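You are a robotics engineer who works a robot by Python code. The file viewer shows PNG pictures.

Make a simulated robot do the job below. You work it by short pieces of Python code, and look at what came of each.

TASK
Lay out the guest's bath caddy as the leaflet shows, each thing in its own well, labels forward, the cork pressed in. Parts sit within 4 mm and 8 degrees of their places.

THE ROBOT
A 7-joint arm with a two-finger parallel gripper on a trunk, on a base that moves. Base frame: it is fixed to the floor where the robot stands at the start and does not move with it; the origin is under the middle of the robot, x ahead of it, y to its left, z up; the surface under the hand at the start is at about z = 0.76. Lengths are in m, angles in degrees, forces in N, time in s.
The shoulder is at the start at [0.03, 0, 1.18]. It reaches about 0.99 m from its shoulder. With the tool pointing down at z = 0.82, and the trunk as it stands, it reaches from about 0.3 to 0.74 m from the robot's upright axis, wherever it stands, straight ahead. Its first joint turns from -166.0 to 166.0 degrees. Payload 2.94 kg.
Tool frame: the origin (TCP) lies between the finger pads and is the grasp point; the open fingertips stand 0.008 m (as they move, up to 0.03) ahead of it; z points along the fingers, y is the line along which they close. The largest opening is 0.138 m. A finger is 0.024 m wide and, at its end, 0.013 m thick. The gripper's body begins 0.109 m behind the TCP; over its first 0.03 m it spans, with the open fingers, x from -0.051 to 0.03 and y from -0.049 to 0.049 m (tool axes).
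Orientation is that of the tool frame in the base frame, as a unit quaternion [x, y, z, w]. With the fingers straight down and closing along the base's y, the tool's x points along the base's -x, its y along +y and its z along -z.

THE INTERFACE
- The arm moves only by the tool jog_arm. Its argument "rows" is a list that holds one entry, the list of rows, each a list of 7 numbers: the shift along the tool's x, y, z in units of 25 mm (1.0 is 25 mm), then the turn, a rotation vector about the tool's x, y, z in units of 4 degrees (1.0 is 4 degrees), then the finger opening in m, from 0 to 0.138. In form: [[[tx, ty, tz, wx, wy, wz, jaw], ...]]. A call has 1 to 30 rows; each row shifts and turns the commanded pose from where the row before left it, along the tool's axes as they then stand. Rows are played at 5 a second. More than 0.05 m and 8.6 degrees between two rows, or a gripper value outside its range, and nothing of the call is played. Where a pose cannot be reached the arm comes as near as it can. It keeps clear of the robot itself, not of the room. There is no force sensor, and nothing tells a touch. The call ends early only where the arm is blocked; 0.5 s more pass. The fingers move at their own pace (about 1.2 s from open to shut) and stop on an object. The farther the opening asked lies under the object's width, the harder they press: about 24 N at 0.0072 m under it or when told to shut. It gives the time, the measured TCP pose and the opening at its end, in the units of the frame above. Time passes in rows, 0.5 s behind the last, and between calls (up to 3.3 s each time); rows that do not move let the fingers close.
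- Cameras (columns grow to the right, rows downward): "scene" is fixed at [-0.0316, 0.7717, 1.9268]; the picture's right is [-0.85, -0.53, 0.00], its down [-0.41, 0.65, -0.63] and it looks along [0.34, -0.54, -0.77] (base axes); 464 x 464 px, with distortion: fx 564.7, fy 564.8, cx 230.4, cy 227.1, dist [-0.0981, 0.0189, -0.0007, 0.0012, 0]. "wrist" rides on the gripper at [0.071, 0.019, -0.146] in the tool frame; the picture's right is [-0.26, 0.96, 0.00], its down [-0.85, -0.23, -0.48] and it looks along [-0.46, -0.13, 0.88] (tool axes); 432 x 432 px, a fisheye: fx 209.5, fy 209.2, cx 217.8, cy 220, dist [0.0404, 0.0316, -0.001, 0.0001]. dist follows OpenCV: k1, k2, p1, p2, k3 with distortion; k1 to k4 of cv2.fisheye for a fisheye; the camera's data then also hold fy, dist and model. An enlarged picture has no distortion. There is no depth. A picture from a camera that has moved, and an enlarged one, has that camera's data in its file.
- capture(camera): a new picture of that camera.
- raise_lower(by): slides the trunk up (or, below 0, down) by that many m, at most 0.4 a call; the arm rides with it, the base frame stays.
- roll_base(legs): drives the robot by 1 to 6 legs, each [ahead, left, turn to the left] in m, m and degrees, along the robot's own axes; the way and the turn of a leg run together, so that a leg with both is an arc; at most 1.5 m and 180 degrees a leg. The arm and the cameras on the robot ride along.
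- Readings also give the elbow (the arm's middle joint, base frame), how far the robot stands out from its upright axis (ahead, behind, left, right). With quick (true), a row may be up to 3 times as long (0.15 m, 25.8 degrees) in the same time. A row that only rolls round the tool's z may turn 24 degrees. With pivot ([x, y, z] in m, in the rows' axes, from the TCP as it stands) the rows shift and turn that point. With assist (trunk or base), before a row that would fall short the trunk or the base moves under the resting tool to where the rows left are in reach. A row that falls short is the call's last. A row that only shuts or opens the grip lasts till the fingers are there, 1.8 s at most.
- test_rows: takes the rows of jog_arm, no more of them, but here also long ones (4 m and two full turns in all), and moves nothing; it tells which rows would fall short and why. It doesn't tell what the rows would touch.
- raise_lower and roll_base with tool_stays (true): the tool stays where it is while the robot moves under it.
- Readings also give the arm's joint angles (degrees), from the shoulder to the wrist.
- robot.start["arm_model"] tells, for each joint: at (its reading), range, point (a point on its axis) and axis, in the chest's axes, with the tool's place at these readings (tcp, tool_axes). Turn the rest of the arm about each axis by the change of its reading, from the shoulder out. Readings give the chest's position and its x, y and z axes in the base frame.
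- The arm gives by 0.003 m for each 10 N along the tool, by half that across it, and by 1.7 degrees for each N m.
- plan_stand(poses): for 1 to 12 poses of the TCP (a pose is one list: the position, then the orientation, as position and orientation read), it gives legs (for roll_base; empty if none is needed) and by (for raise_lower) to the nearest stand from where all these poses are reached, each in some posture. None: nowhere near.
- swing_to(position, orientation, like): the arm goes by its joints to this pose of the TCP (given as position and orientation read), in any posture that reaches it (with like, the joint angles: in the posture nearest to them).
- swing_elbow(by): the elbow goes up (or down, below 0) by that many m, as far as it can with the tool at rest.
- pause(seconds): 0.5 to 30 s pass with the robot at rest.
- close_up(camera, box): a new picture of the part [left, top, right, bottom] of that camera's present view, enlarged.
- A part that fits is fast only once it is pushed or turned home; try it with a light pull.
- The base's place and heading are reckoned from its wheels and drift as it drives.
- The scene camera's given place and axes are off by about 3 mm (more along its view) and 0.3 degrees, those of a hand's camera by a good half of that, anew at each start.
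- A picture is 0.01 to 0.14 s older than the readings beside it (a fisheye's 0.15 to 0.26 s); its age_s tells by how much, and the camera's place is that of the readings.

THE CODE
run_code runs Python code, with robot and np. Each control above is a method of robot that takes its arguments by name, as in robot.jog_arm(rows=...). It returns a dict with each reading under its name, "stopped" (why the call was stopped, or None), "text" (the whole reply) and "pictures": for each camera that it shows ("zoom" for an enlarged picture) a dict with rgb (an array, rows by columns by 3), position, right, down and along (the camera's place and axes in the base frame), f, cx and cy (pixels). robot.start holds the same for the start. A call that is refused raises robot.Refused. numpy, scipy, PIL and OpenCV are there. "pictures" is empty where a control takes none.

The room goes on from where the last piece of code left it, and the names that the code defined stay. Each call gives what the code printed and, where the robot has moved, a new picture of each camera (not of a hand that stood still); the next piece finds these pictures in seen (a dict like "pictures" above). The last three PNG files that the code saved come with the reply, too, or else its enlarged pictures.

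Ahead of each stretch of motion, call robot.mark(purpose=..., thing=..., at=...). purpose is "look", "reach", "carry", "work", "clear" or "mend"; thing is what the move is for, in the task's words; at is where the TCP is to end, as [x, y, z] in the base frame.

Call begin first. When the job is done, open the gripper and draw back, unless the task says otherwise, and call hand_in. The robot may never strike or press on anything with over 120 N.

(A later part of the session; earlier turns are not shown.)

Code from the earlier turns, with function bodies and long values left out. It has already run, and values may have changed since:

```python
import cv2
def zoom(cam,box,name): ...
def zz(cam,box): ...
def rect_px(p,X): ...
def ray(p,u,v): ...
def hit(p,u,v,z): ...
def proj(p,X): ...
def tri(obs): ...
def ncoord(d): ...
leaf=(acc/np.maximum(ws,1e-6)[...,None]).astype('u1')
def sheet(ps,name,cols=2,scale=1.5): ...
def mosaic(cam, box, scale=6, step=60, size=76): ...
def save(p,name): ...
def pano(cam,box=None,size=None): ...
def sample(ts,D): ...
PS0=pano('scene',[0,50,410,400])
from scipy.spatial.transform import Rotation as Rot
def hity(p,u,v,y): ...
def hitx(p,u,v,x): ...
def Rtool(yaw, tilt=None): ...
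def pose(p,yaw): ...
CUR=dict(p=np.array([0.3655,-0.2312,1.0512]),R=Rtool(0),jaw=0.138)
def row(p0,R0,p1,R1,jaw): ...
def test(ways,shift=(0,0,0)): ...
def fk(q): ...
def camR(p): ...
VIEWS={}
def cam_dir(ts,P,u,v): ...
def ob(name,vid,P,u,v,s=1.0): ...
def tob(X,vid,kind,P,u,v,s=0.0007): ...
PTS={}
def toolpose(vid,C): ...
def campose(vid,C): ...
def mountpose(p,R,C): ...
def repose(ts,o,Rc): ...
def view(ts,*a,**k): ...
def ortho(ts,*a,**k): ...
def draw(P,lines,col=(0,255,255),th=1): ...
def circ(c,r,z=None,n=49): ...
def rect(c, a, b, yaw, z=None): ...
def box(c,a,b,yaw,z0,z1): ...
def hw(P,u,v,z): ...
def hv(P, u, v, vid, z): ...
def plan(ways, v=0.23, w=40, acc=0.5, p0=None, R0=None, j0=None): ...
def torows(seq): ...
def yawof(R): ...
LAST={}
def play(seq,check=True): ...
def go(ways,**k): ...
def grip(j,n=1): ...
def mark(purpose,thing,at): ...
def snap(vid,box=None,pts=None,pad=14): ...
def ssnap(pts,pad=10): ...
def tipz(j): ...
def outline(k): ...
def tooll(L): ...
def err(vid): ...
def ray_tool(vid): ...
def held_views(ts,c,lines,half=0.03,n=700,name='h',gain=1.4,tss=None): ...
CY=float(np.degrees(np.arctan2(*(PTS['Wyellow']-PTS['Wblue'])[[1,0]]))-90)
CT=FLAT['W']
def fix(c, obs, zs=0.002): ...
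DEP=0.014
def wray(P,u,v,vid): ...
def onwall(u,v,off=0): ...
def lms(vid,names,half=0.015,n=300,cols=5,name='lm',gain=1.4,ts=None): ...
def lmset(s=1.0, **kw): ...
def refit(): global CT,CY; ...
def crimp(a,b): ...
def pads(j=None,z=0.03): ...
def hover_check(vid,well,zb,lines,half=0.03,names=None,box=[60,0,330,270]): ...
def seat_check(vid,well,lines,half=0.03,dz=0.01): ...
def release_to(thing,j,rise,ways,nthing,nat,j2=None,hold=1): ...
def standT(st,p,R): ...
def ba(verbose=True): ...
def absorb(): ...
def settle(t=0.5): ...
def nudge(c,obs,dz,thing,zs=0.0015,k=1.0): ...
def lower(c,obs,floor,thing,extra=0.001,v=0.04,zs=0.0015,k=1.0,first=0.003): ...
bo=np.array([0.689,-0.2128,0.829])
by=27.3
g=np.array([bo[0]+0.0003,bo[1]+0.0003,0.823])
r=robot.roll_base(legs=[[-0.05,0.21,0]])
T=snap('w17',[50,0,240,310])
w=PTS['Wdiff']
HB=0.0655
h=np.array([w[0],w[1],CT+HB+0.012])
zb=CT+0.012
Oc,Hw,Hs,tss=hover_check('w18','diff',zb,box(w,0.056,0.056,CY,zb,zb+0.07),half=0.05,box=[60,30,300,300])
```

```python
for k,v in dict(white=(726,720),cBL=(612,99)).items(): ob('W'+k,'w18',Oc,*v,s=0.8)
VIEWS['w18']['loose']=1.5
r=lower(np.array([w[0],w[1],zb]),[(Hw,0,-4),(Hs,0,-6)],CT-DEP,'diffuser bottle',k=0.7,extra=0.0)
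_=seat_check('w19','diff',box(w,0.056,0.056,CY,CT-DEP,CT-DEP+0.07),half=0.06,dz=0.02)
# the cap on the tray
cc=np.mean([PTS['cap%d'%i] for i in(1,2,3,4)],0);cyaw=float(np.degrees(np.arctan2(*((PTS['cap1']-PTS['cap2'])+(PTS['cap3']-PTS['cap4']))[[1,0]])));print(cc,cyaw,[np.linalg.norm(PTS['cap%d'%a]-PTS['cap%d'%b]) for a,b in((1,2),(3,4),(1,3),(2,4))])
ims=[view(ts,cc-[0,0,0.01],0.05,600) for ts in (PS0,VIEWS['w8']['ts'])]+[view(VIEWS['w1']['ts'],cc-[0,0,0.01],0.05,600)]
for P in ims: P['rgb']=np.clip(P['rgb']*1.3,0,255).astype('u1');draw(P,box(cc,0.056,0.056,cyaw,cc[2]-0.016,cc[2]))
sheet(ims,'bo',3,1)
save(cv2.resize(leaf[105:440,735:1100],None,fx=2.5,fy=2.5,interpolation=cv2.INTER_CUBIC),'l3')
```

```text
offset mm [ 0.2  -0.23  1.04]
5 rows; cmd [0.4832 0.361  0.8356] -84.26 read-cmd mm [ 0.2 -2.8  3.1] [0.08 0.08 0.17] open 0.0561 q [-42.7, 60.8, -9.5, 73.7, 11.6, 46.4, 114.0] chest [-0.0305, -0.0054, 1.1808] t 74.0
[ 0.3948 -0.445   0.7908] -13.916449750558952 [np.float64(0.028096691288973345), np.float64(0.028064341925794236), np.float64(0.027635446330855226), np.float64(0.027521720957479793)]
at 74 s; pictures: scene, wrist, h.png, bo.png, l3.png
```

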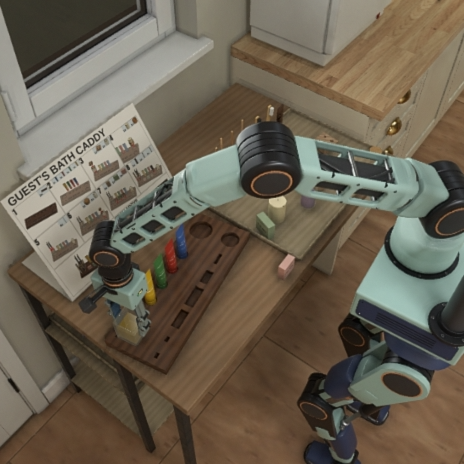

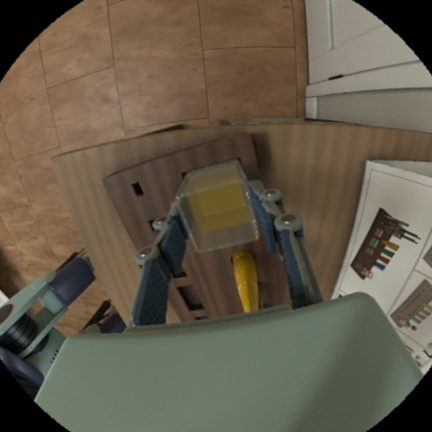

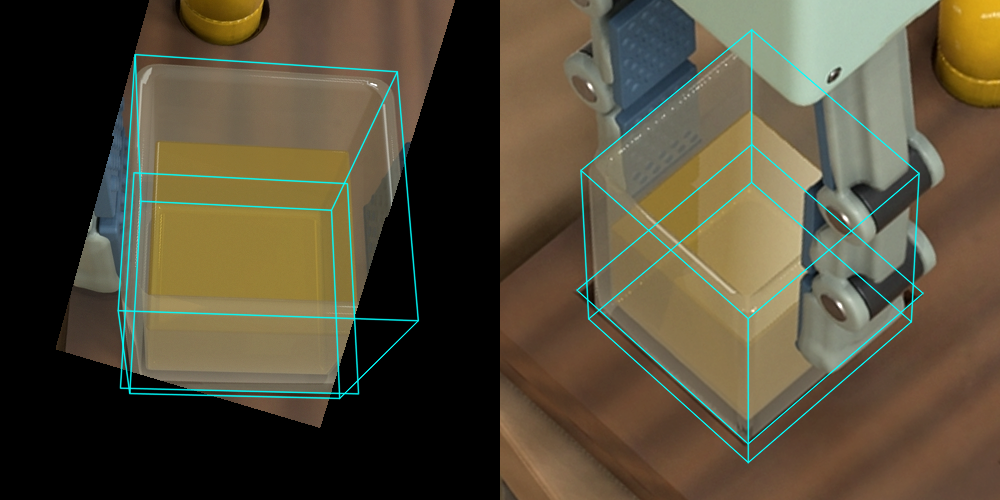

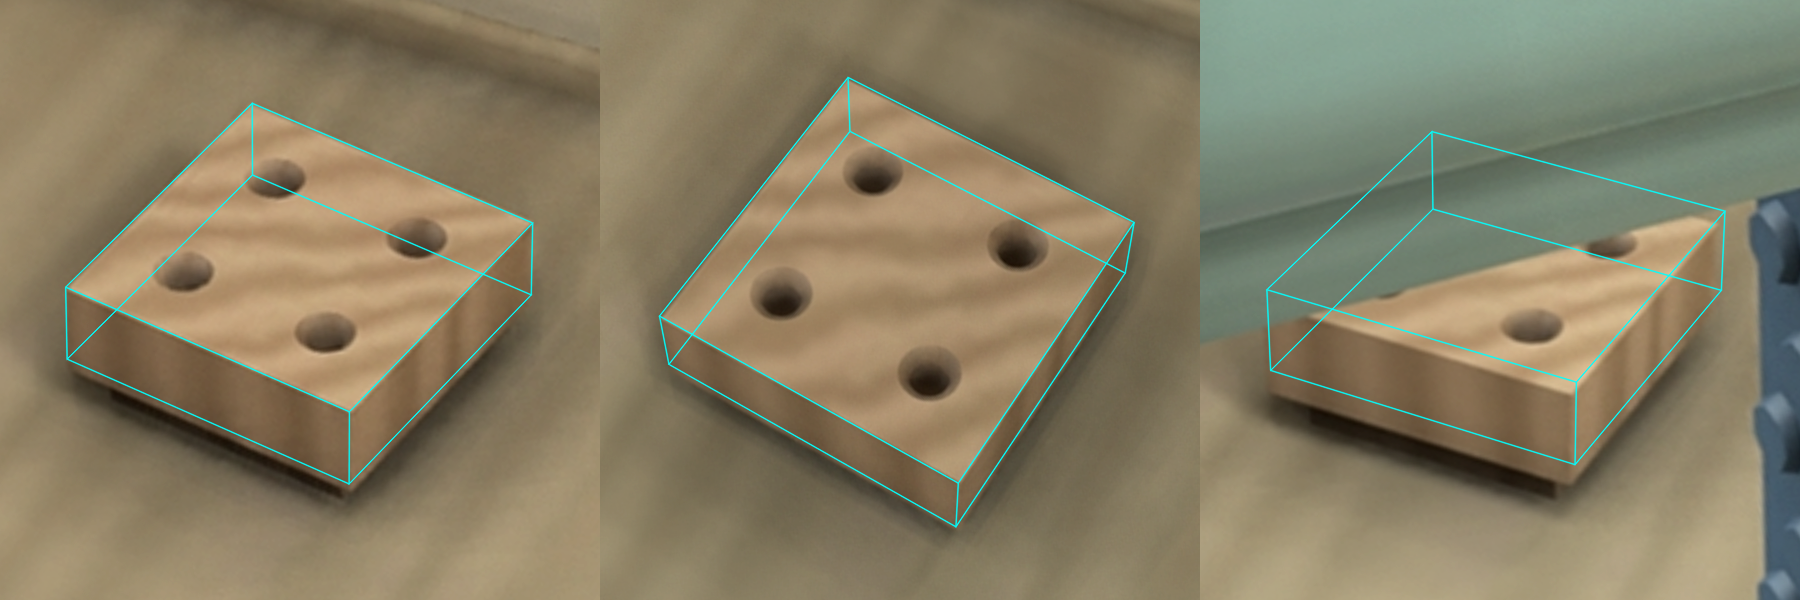

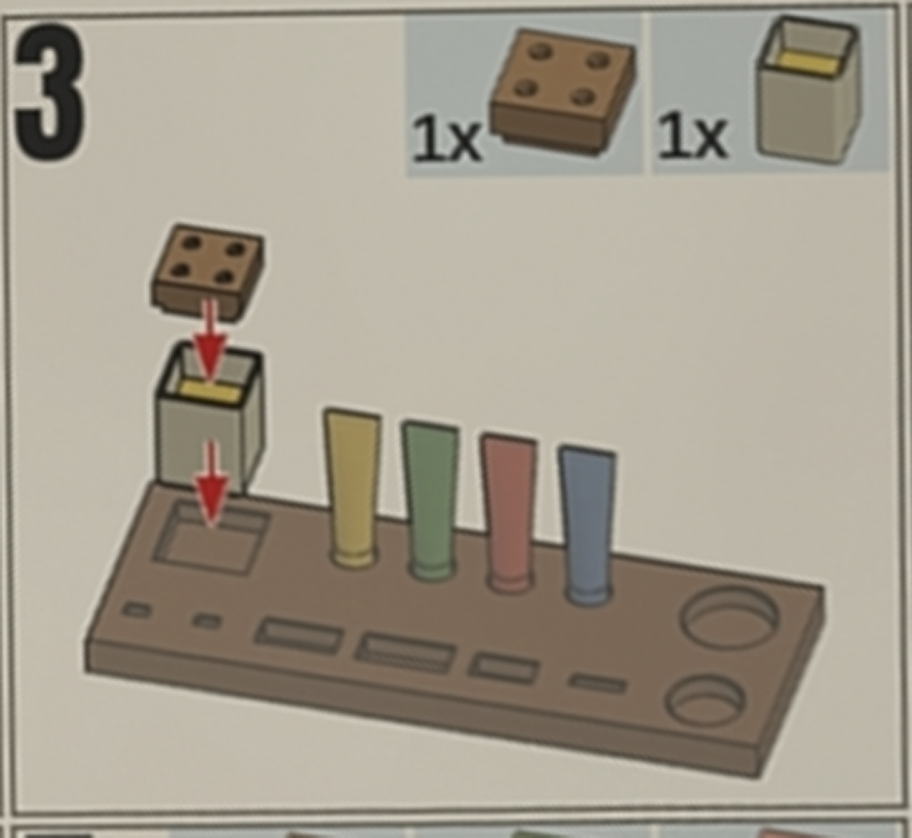

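```python
tgt=cc+[0,0,0.055];py=cyaw-90
r=release_to('diffuser bottle',0.078,0.125,[([0.42,-0.1,0.96],-95,0.08,0.08),([cc[0],cc[1]+0.02,0.92],py,0.08,0.05),(tgt,py,0.08)],'diffuser cap',cc+[0,0,0.015]);settle()
T=snap('w20',pts=[cc,[cc[0],cc[1],0.76]],pad=50)
holes=[circ(PTS['cap%d'%i],0.005) for i in(1,2,3,4)]
Hw,Hs,tss=held_views(T,cc,box(cc,0.056,0.056,cyaw,cc[2]-0.018,cc[2])+pads(z=0.027)+holes,half=0.06,n=700)
```

```text
1 rows; cmd [0.4832 0.361  0.8356] -84.26 read-cmd mm [-1.3 -2.7  1.1] [ 0.01 -0.16  0.17] open 0.0785 q [-42.8, 60.9, -9.5, 73.9, 11.6, 46.1, 114.1] chest [-0.0302, -0.0061, 1.1806] t 75.1
24 rows; cmd [ 0.3948 -0.445   0.8458] -103.92 read-cmd mm [ 0.3 -4.   1.2] [0.   0.   0.43] open 0.08 q [38.0, 59.4, -16.6, 77.3, 20.0, 46.3, 42.7] chest [-0.0292, -0.006, 1.1816] t 80.3
at 81 s; pictures: scene, wrist, h.png
```

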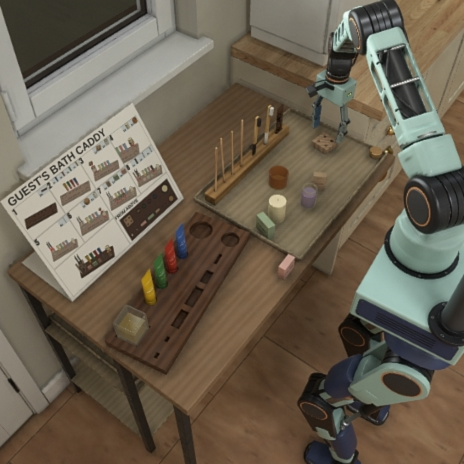

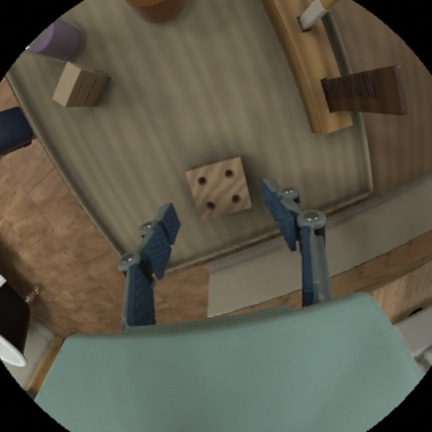

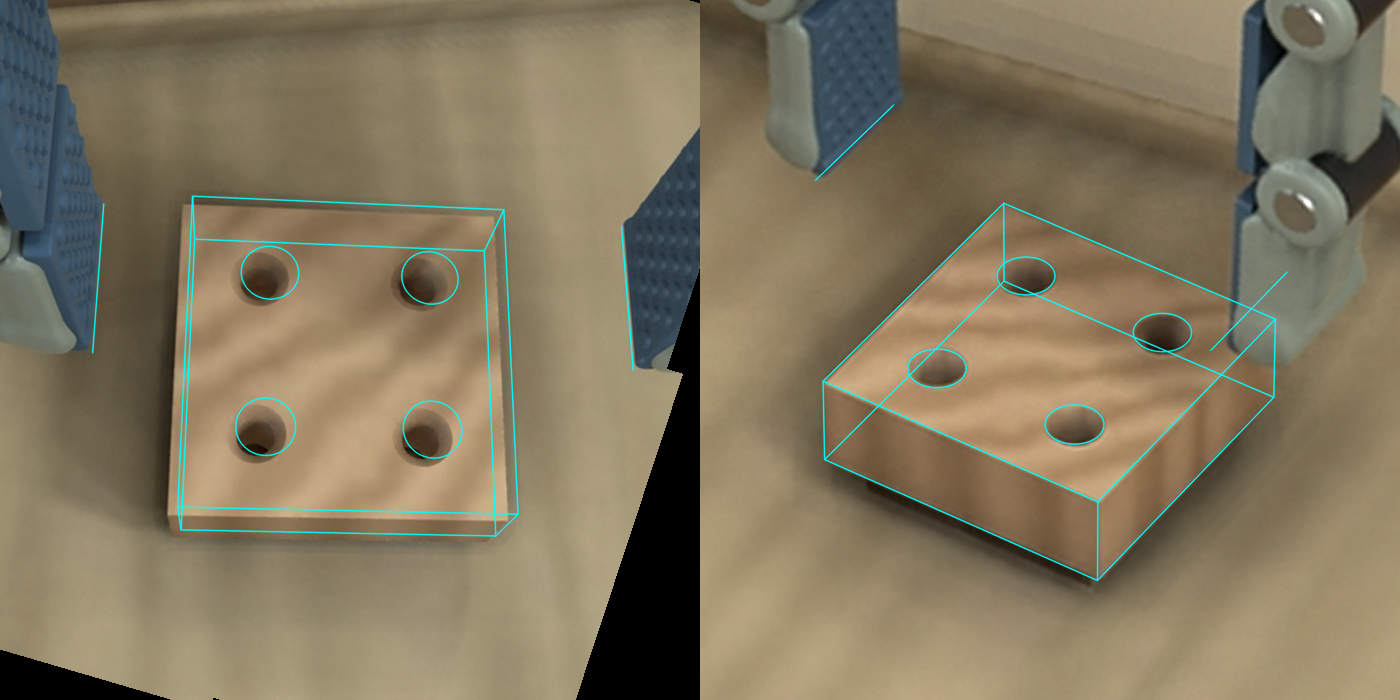

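```python
def obn(vid,P,uvs,names,s=1.0):
    q=proj(P,np.array([PTS[k] for k in names]))
    for u,v in uvs:
        i=int(np.argmin(np.linalg.norm(q-[u,v],axis=1)));ob(names[i],vid,P,u,v,s)
obn('w20',Hw,[(260,281),(421,286),(256,434),(424,437)],['cap1','cap2','cap3','cap4'],0.7);VIEWS['w20']['loose']=1.5
e=fix(cc,[(Hw,-9,7)],zs=0.0002);d0=np.array([cc[0]+0.8*e[0],cc[1]+0.8*e[1],0.8055])-CUR['p']
refit();g=CUR['p']+d0
w=PTS['Wdiff'];BT=CT-DEP+0.069
tb=ssnap([[w[0],w[1],0.76],[w[0],w[1],0.86]],25);P=view(tb,[w[0],w[1],0.81],0.06,800);P['rgb']=np.clip(P['rgb']*1.5,0,255).astype('u1');draw(P,box(w,0.056,0.056,CY,CT-DEP,BT)+[outline('diff')]);save(P,'bo')
mark('reach','diffuser cap',g)
r=go([(g+[0,0,0.025],py,0.075,0.01),(g,py,0.075,0,0.08)]);settle()
r=play(grip(0.045))
assert 0.05<r['opening']<0.06
h=np.array([w[0],w[1],BT+0.018+0.015+0.007+0.012])
mark('carry','diffuser cap',h-[0,0,0.019])
go([(g+[0,0.01,0.13],None,None,0.06),([0.44,0.27,0.97],CY-90,None,0.06),([h[0],h[1],0.955],CY-90,None,0.03),(h,None,None,0,0.1)]);settle(1.0)
zt=h[2]-0.015
hs=[circ(np.array([w[0],w[1],zt])+Rot.from_euler('z',CY,degrees=True).apply([a*0.014,b*0.014,0]),0.005) for a in(1,-1) for b in(1,-1)]
Oc,Hw,Hs,tss=hover_check('w21','diff',zt-0.02,box(w,0.056,0.056,CY,zt-0.018,zt)+hs+[rect(w,0.056,0.056,CY,BT)],half=0.06,box=[60,30,300,300])
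```

```text
offset mm [ 1.82  0.92 -0.  ]
cost 59.2 scene [-1.0282  1.3691 -1.3726] [-0.1091  0.3031 -0.0021] mount [1.9293 0.1891 0.8676] [0.0067 0.0624 0.1353]
stand 1 [-0.0532 -0.0216 -0.037 ] [-0.0003  0.0181  0.0068]
stand 2 [-0.5141  0.1365  0.3879] [-0.1107  0.027  -0.0783]
w17 [ 0.17 -0.07 -0.17] [ 0.01 -0.03  0.07]
w18 [0.15 0.53 0.04] [ 0.02 -0.    0.02]
w20 [-0.33 -0.46  0.22] [-0.02  0.01 -0.01]
CY 5.759061813594158 CT 0.7852136141665306
4 rows; cmd [ 0.3951 -0.4442  0.8068] -103.92 read-cmd mm [ 2.1 -3.4 -1.5] [0.   0.   0.43] open 0.0748 q [38.4, 63.9, -15.8, 75.6, 20.8, 43.3, 42.5] chest [-0.0293, -0.006, 1.1816] t 81.9
1 rows; cmd [ 0.3951 -0.4442  0.8068] -103.92 read-cmd mm [ 2.1 -3.2 -1.1] [-0.09 -0.07  0.43] open 0.0558 q [38.5, 63.8, -15.7, 75.7, 20.8, 43.2, 42.5] chest [-0.0293, -0.0059, 1.1816] t 83.2
25 rows; cmd [0.4832 0.3605 0.8922] -84.24 read-cmd mm [-0.8 -2.2  0.7] [0.32 0.02 0.24] open 0.0558 q [-43.2, 55.0, -10.3, 75.1, 11.2, 50.9, 114.0] chest [-0.0293, -0.0059, 1.1812] t 88.6
at 90 s; pictures: scene, wrist, bo.png, Oc.png, h.png
```

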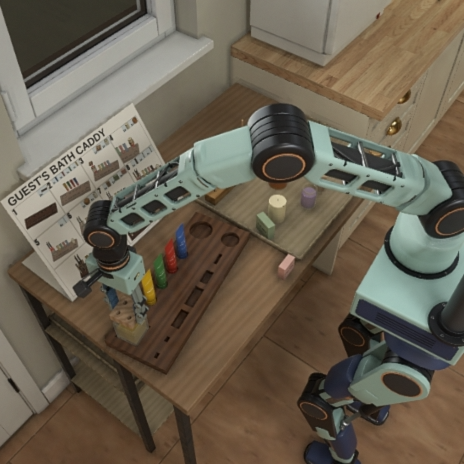

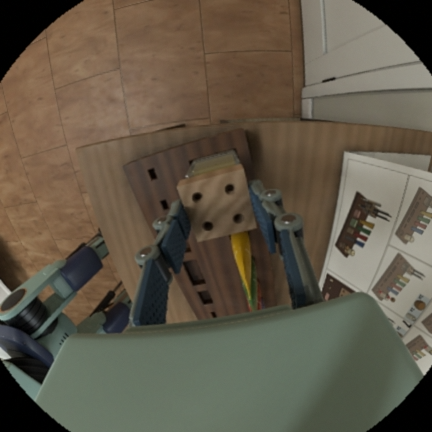

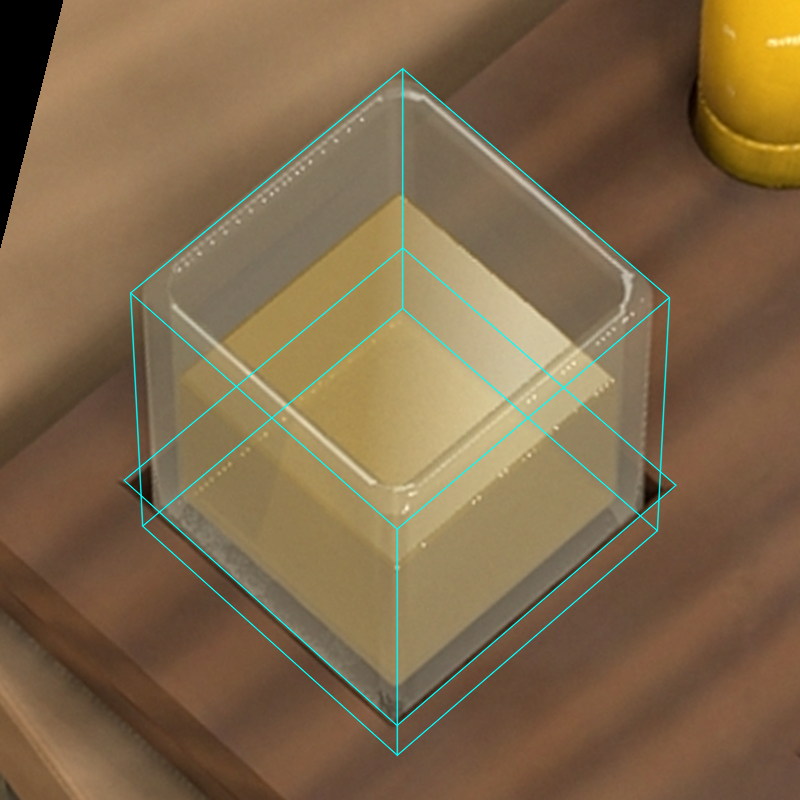

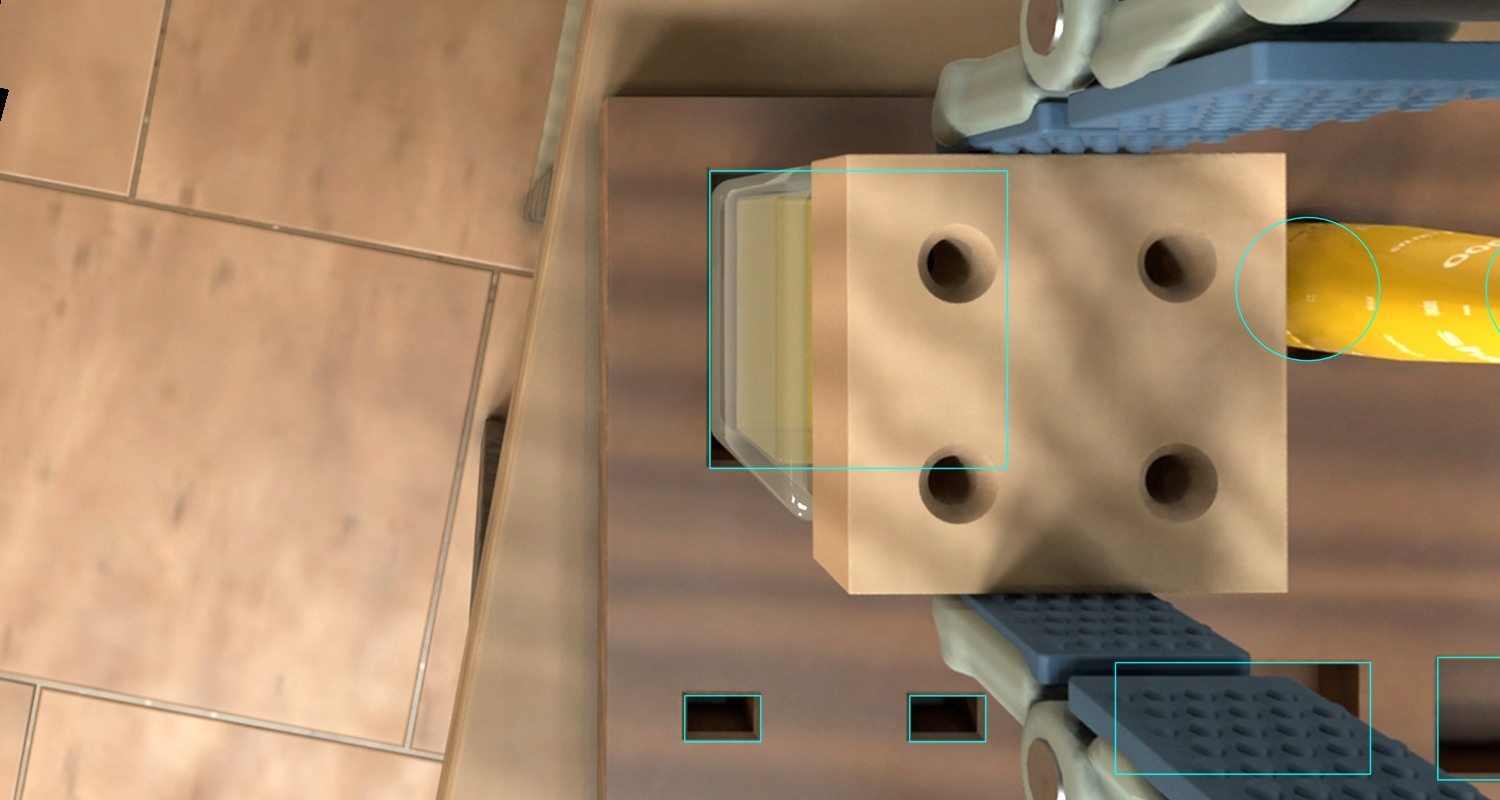

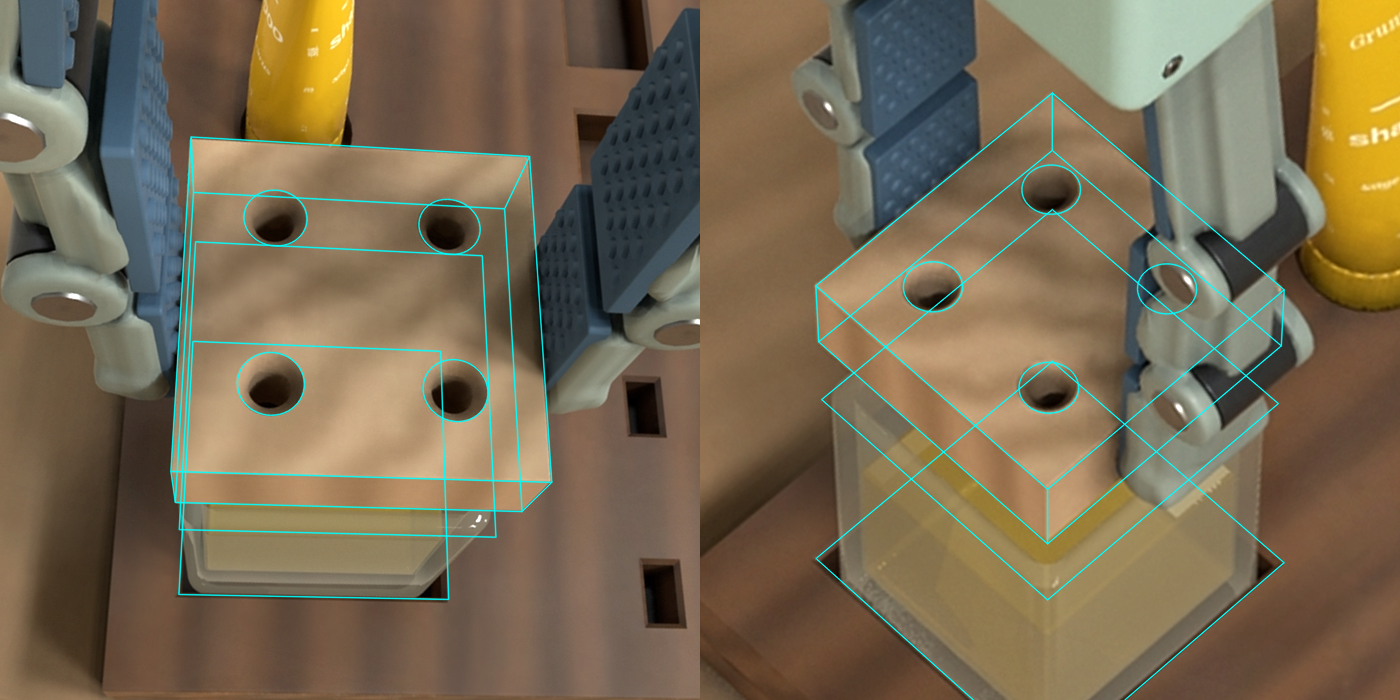

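```python
for k,v in dict(white=(721,715),black=(945.5,715),cBL=(608,97)).items(): ob('W'+k,'w21',Oc,*v,s=0.8)
VIEWS['w21']['loose']=1.5
p2=CUR['p']+[0.0005,0.0002,-0.0195]
mark('carry','diffuser cap',p2)
go([(p2,None,None,0,0.03)]);settle()
zt=BT+0.018
def caphole(a,b,z): return np.array([w[0],w[1],z])+Rot.from_euler('z',CY,degrees=True).apply([a*0.014,b*0.014,0])
hs=[circ(caphole(a,b,zt),0.005) for a in(1,-1) for b in(1,-1)]
T=snap('w22',[100,110,300,280])
Hw,Hs,tss=held_views(T,[w[0],w[1],zt-0.02],box(w,0.056,0.056,CY,BT,zt)+hs+[outline('white')],half=0.06)
```

```text
4 rows; cmd [0.4837 0.3607 0.8727] -84.24 read-cmd mm [-0.6 -1.3  1.9] [ 0.09 -0.08  0.24] open 0.0558 q [-43.1, 56.9, -10.2, 74.9, 11.4, 49.1, 113.9] chest [-0.0295, -0.006, 1.1813] t 90.8
at 91 s; pictures: scene, wrist, h.png
```

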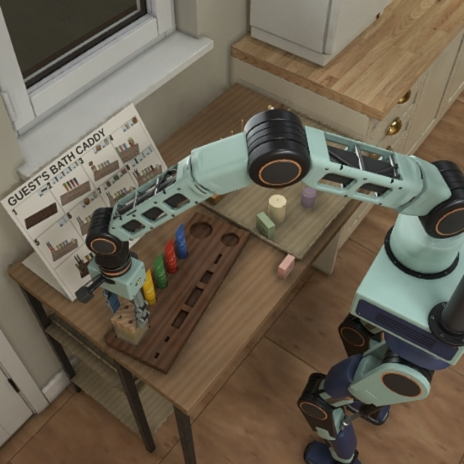

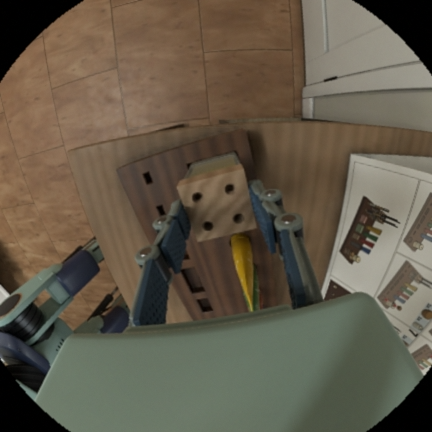

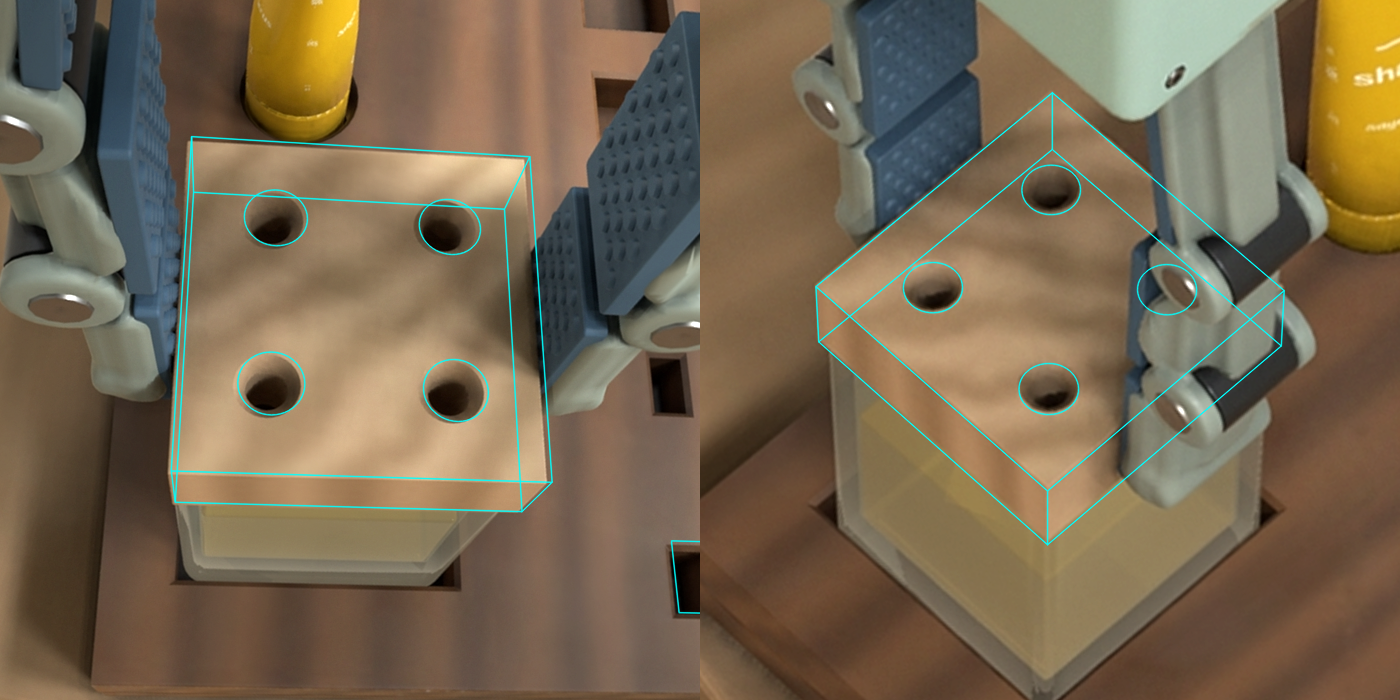

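```python
def multi(c,lines,vids,half=0.045,n=500,name='m',gain=1.3,cols=None):
    ims=[]
    for v in vids:
        ts=PS0 if v=='s' else VIEWS[v]['ts'];P=view(ts,c,half,n);P['rgb']=np.clip(P['rgb']*gain,0,255).astype('u1');draw(P,lines);ims.append(P)
    if name: sheet(ims,name,cols or len(ims),1)
    return ims
cu=PTS['cuprim'].copy();ca=PTS['candletop'].copy();print(cu,ca,PTS['wick'])
TR=0.7655
ja=np.array([0.331,-0.2145,0.832])
i1=multi([cu[0],cu[1],0.785],[circ(cu,0.028,0.8035),circ(cu,0.025,0.8035),circ(cu,0.028,TR)],['s','w8','w0'],name=None)
i2=multi([ca[0],ca[1],0.8],[circ(ca,0.0235,0.8315),circ(ca,0.0235,TR)],['s','w8','w1'],half=0.05,name=None)
i3=multi([ja[0],ja[1],0.8],[circ(ja,0.019,0.83),circ(ja,0.022,TR)],['s','w8','w4'],half=0.05,name=None)
sheet(i1+i2+i3,'m',3,1)
```

```text
[ 0.4407 -0.2416  0.8035] [ 0.3818 -0.1252  0.8312] [ 0.3815 -0.1252  0.8389]
at 91 s; pictures: m.png
```

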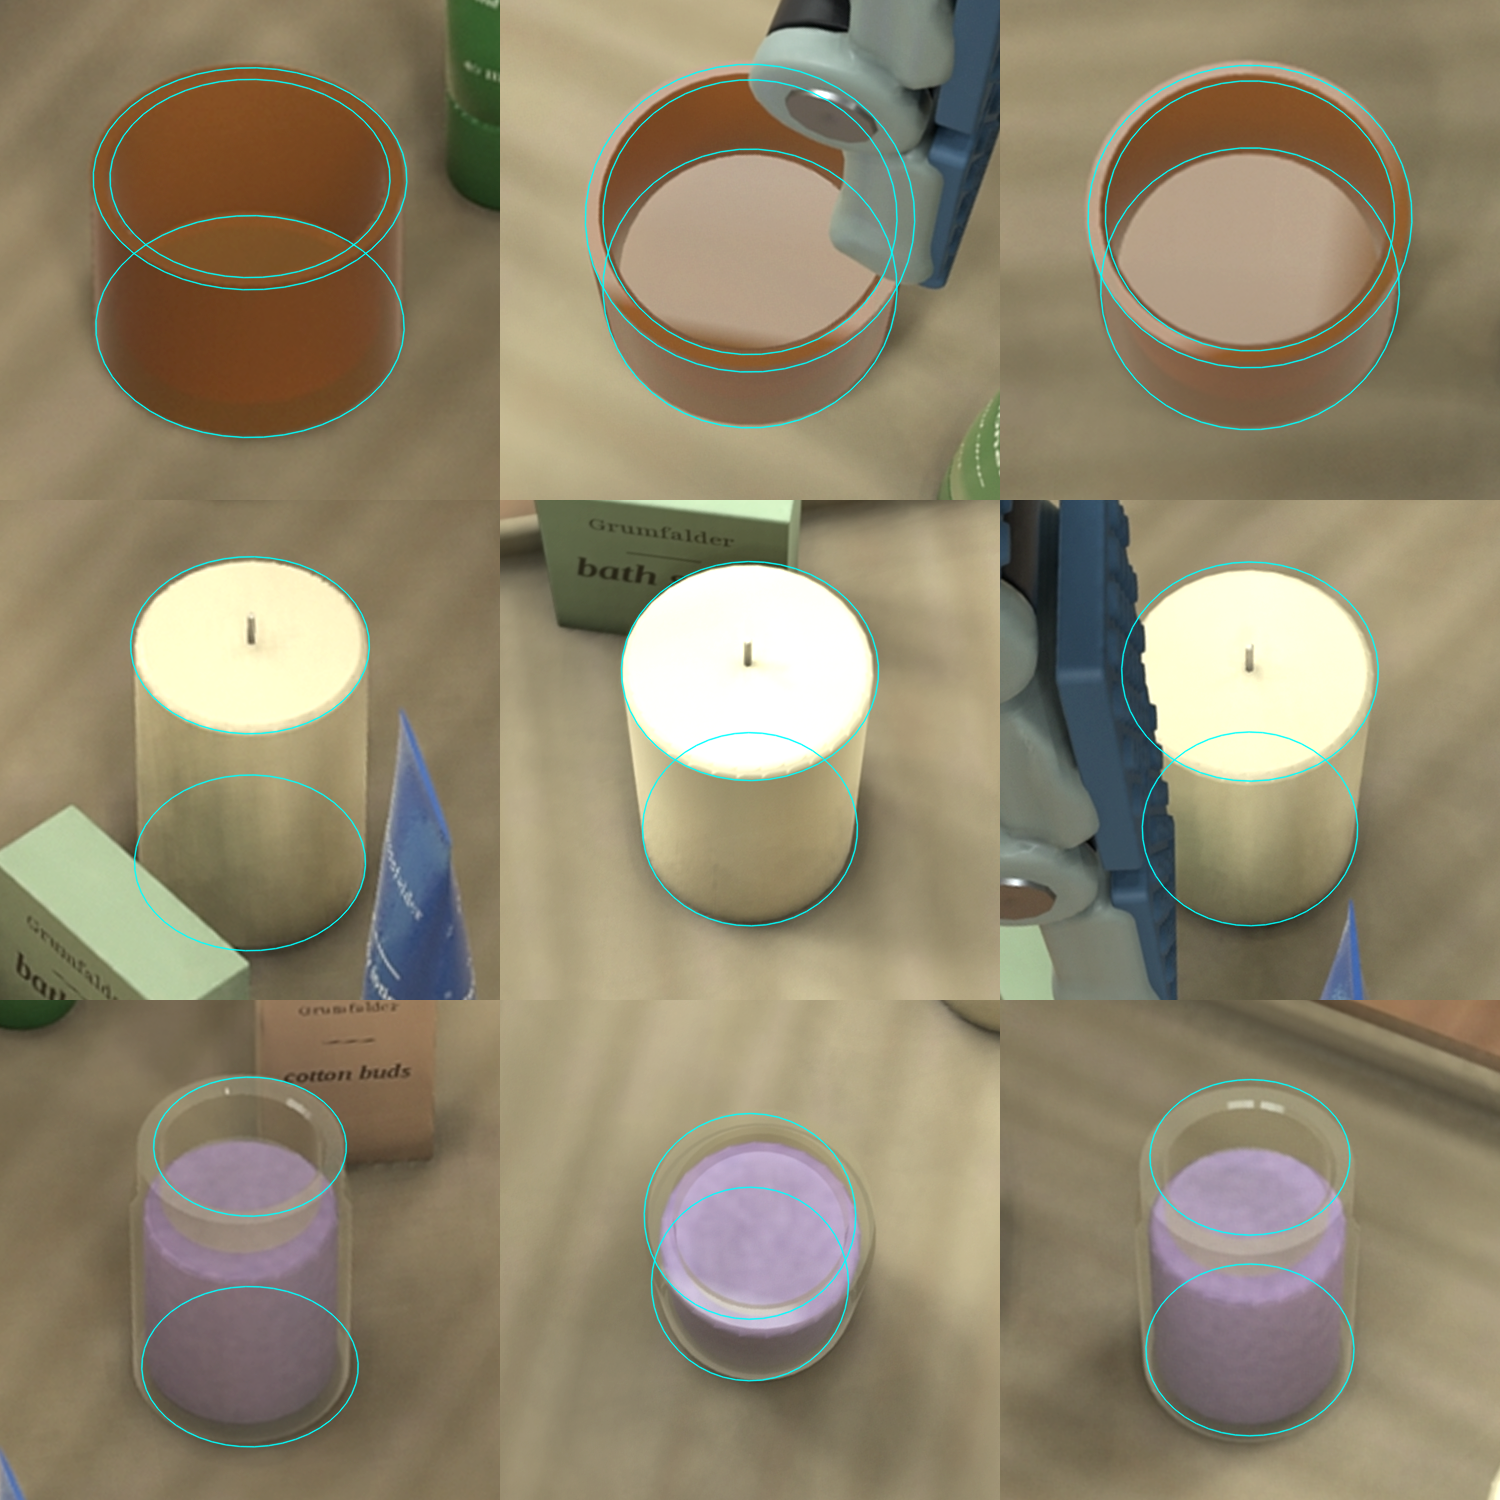

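```python
mark('carry','diffuser cap',CUR['p']-[0,0,0.0015])
play([(CUR['p']-[0,0,0.0015],CUR['R'],0.045)])
cu=np.array([0.4408,-0.2412,0.804]);tgt=cu+[0,0,0.05]
r=release_to('diffuser cap',0.078,0.085,[([0.445,0.0,0.955],CY-90,0.078,0.08),([cu[0],cu[1]+0.02,0.92],CY-90,0.078,0.05),(tgt,CY-90,0.078)],'candle cup',cu+[0,0,0.013]);settle()
T=snap('w23',pts=[cu,[cu[0],cu[1],0.76]],pad=50)
Hw,Hs,tss=held_views(T,cu,[circ(cu,0.028),circ(cu,0.025),circ(cu,0.028,TR)]+pads(z=0.027),half=0.05,n=600)
tb=ssnap([[w[0],w[1],0.76],[w[0],w[1],0.88]],25);P=view(tb,[w[0],w[1],0.82],0.06,800);P['rgb']=np.clip(P['rgb']*1.5,0,255).astype('u1');draw(P,box(w,0.056,0.056,CY,BT,zt)+hs+[outline('diff')]);save(P,'bo');Pcap=P
```

```text
1 rows; cmd [0.4837 0.3607 0.8712] -84.24 read-cmd mm [-1.  -1.5  3.4] [ 0.09 -0.08  0.24] open 0.0558 q [-43.2, 56.9, -10.3, 74.9, 11.4, 49.1, 114.0] chest [-0.0304, -0.0069, 1.1811] t 91.7
1 rows; cmd [0.4837 0.3607 0.8712] -84.24 read-cmd mm [-0.8 -2.5 -1.1] [ 0.01 -0.16  0.24] open 0.0786 q [-43.2, 57.2, -10.2, 75.0, 11.4, 48.7, 113.9] chest [-0.03, -0.0066, 1.1809] t 92.4
18 rows; cmd [ 0.4408 -0.2412  0.854 ] -84.24 read-cmd mm [ 0.2 -0.6 -0.9] [0.16 0.01 0.24] open 0.0786 q [20.3, 47.2, -10.6, 101.0, 14.6, 33.1, 44.1] chest [-0.0302, -0.0062, 1.1805] t 96.3
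at 97 s; pictures: scene, wrist, h.png, bo.png
```

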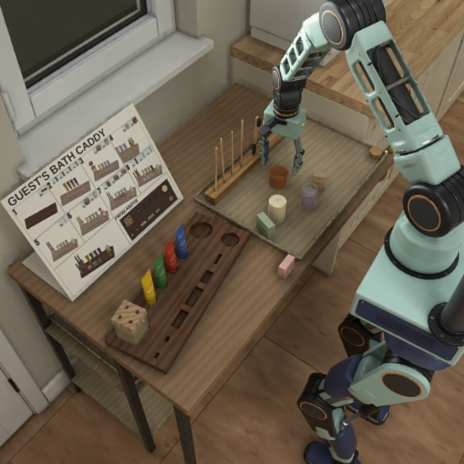

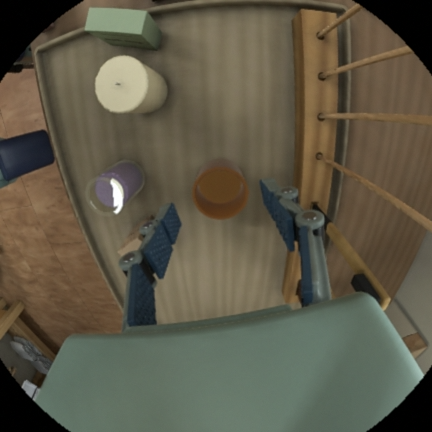

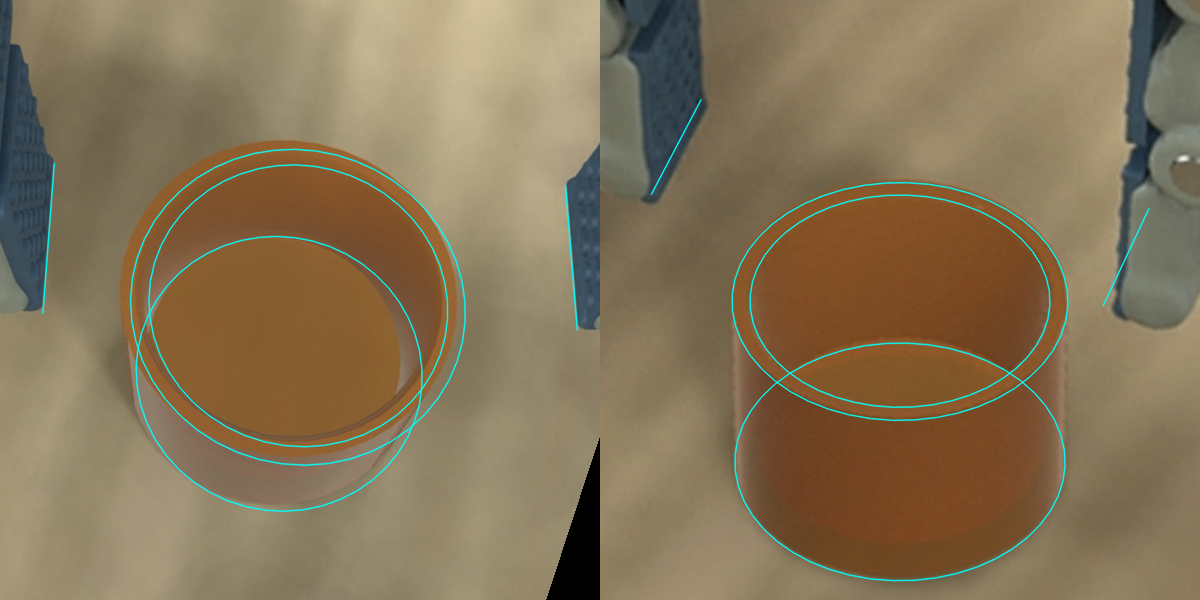

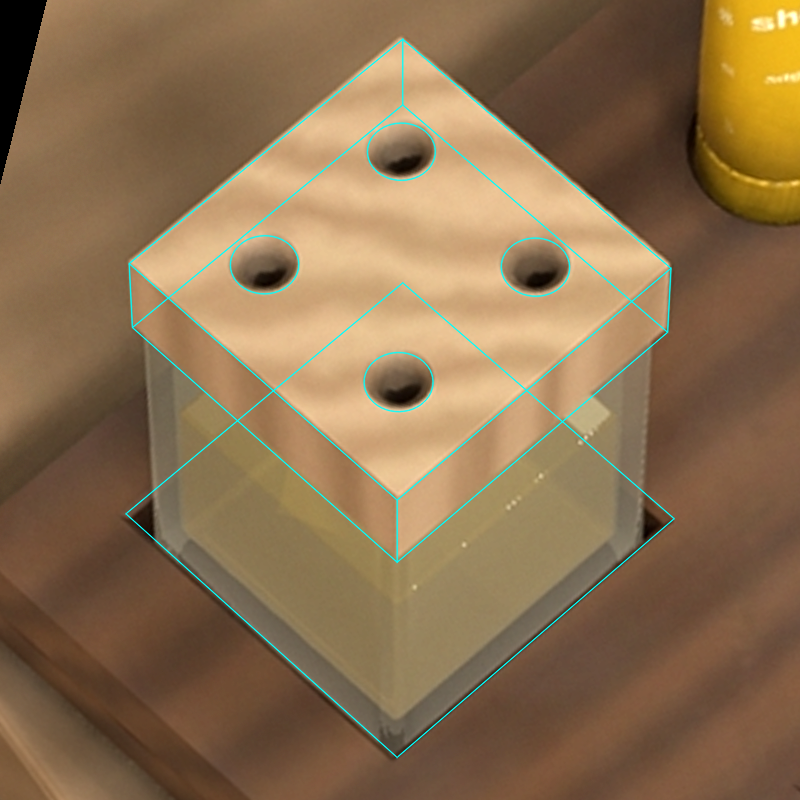

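```python
ob('cuprim','w23',Hw,289,299);VIEWS['w23']['loose']=1.5
e=fix(cu,[(Hw,-9,-8)],zs=0.0002)
g=np.array([cu[0]+0.8*e[0],cu[1]+0.8*e[1],0.8175])
mark('reach','candle cup',g)
r=go([(g+[0,0,0.022],None,0.073,0.01),(g,None,0.073,0,0.08)]);settle()
r=play(grip(0.046))
assert 0.05<r['opening']<0.06
w=PTS['Wcup'];HB=0.817-TR;h=np.array([w[0],w[1],CT+HB+0.010])
mark('carry','candle cup',h-[0,0,0.024])
go([(g+[0.01,0.01,0.075],None,None,0.04),([0.468,-0.06,0.895],None,None,0.05),([h[0],h[1],0.89],None,None,0.025),(h,None,None,0,0.1)]);settle(1.0)
zb=CT+0.010
Oc,Hw,Hs,tss=hover_check('w24','cup',zb,[circ(w,0.028,zb),circ(w,0.028,zb+0.0385),circ(w,0.025,zb+0.0385)],half=0.05,box=[60,0,300,290])
```

```text
offset mm [ 1.64 -1.21 -0.  ]
4 rows; cmd [ 0.4421 -0.2422  0.8175] -84.24 read-cmd mm [ 1.  -1.6 -0.9] [ 0.09 -0.08  0.24] open 0.0735 q [20.9, 51.9, -9.6, 99.5, 15.5, 29.9, 43.5] chest [-0.0302, -0.0062, 1.1805] t 97.9
1 rows; cmd [ 0.4421 -0.2422  0.8175] -84.24 read-cmd mm [ 0.7 -1.6 -0.5] [ 0.09 -0.08  0.24] open 0.056 q [20.9, 51.8, -9.6, 99.6, 15.5, 29.9, 43.5] chest [-0.0303, -0.0062, 1.1805] t 99.1
12 rows; cmd [0.5181 0.0315 0.8467] -84.24 read-cmd mm [-0.1  0.4  0.7] [ 0.09 -0.08  0.24] open 0.056 q [-12.2, 49.8, -11.1, 96.7, 15.1, 34.8, 76.4] chest [-0.0296, -0.0059, 1.1815] t 102.0
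at 103 s; pictures: scene, wrist, Oc.png, h.png
```

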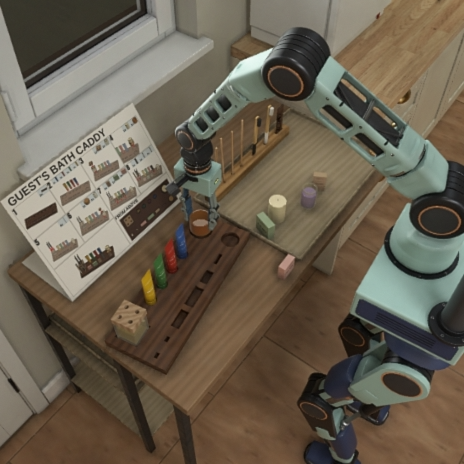

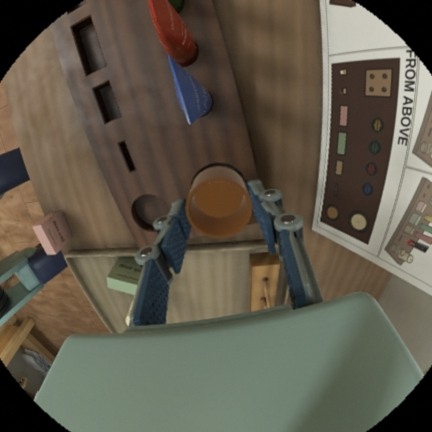

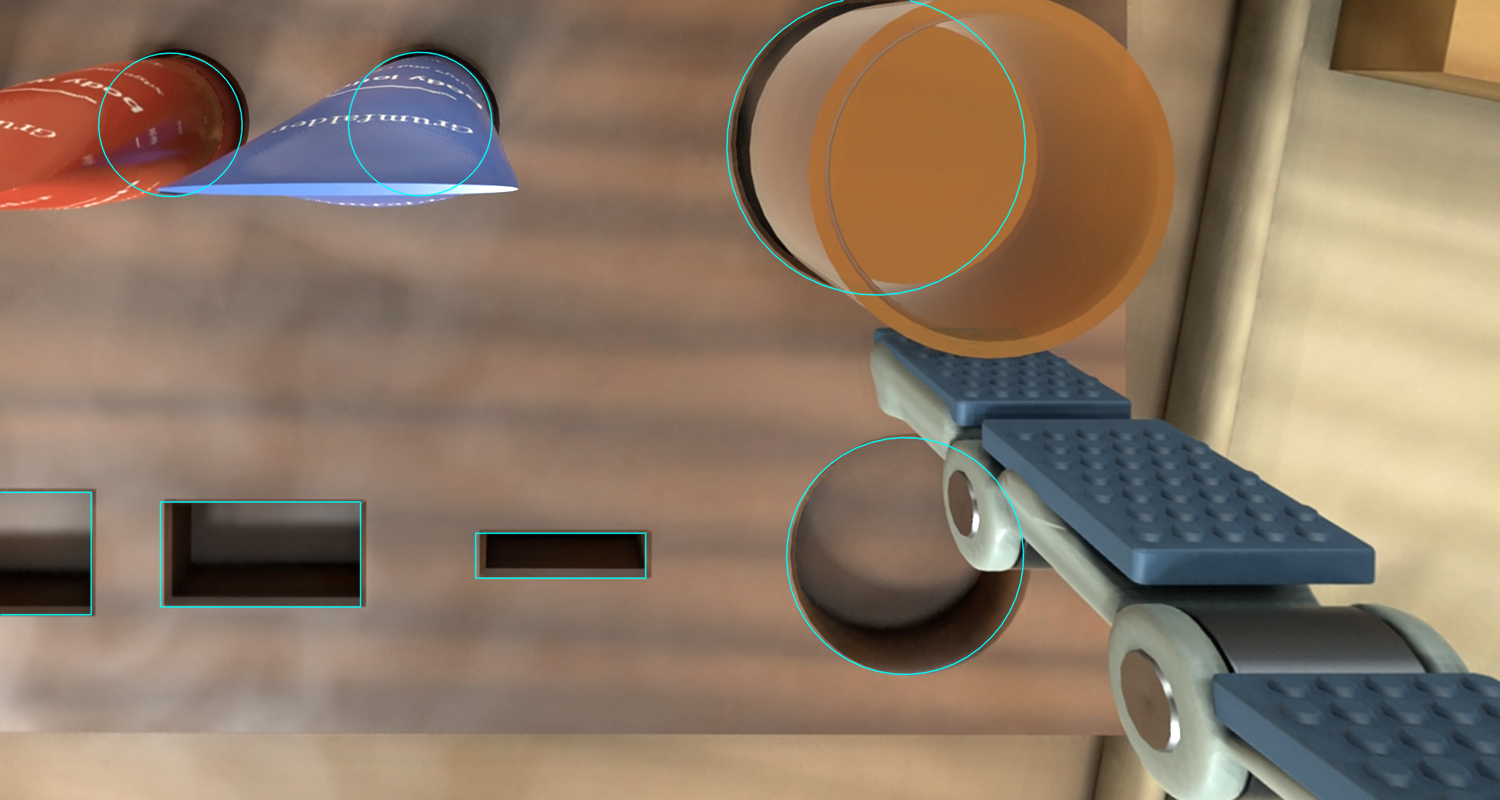

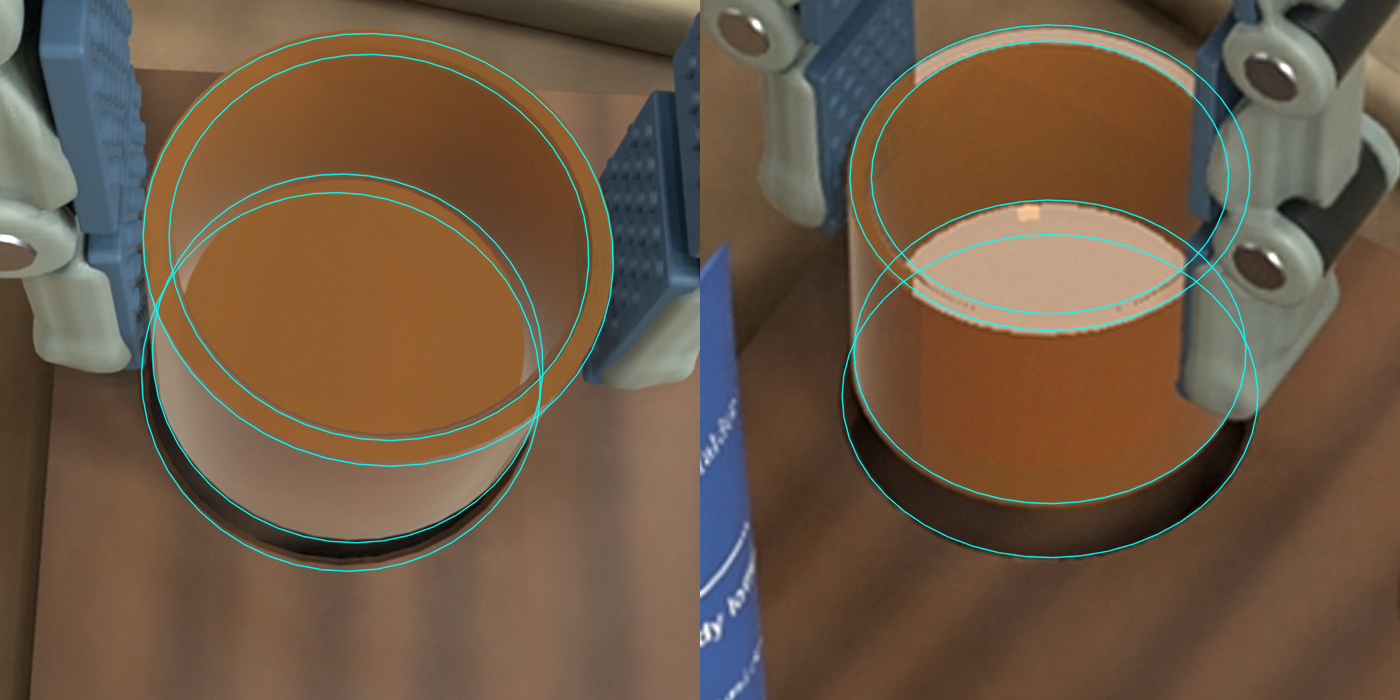

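```python
for k,v in dict(cotton=(264,553),comb=(565,553.5),jar=(909,554)).items(): ob('W'+k,'w24',Oc,*v,s=0.8)
VIEWS['w24']['loose']=1.5
r=lower(np.array([w[0],w[1],zb]),[(Hw,-1,1),(Hs,-2,4)],CT-DEP,'candle cup',k=0.7,extra=0.0)
zr=CT-DEP+0.0385
T=snap('w25',[130,120,300,280])
Hw,Hs,tss=held_views(T,[w[0],w[1],zr-0.01],[circ(w,0.028,zr),circ(w,0.025,zr),outline('cup')],half=0.05,n=500)
```

```text
offset mm [ 0.12  0.1  -0.67]
4 rows; cmd [0.518  0.0315 0.8234] -84.24 read-cmd mm [0.2 0.2 0.8] [ 0.09 -0.08  0.24] open 0.056 q [-11.7, 52.6, -10.5, 96.1, 15.7, 32.6, 75.9] chest [-0.0298, -0.0059, 1.1816] t 104.1
at 105 s; pictures: scene, wrist, h.png
```

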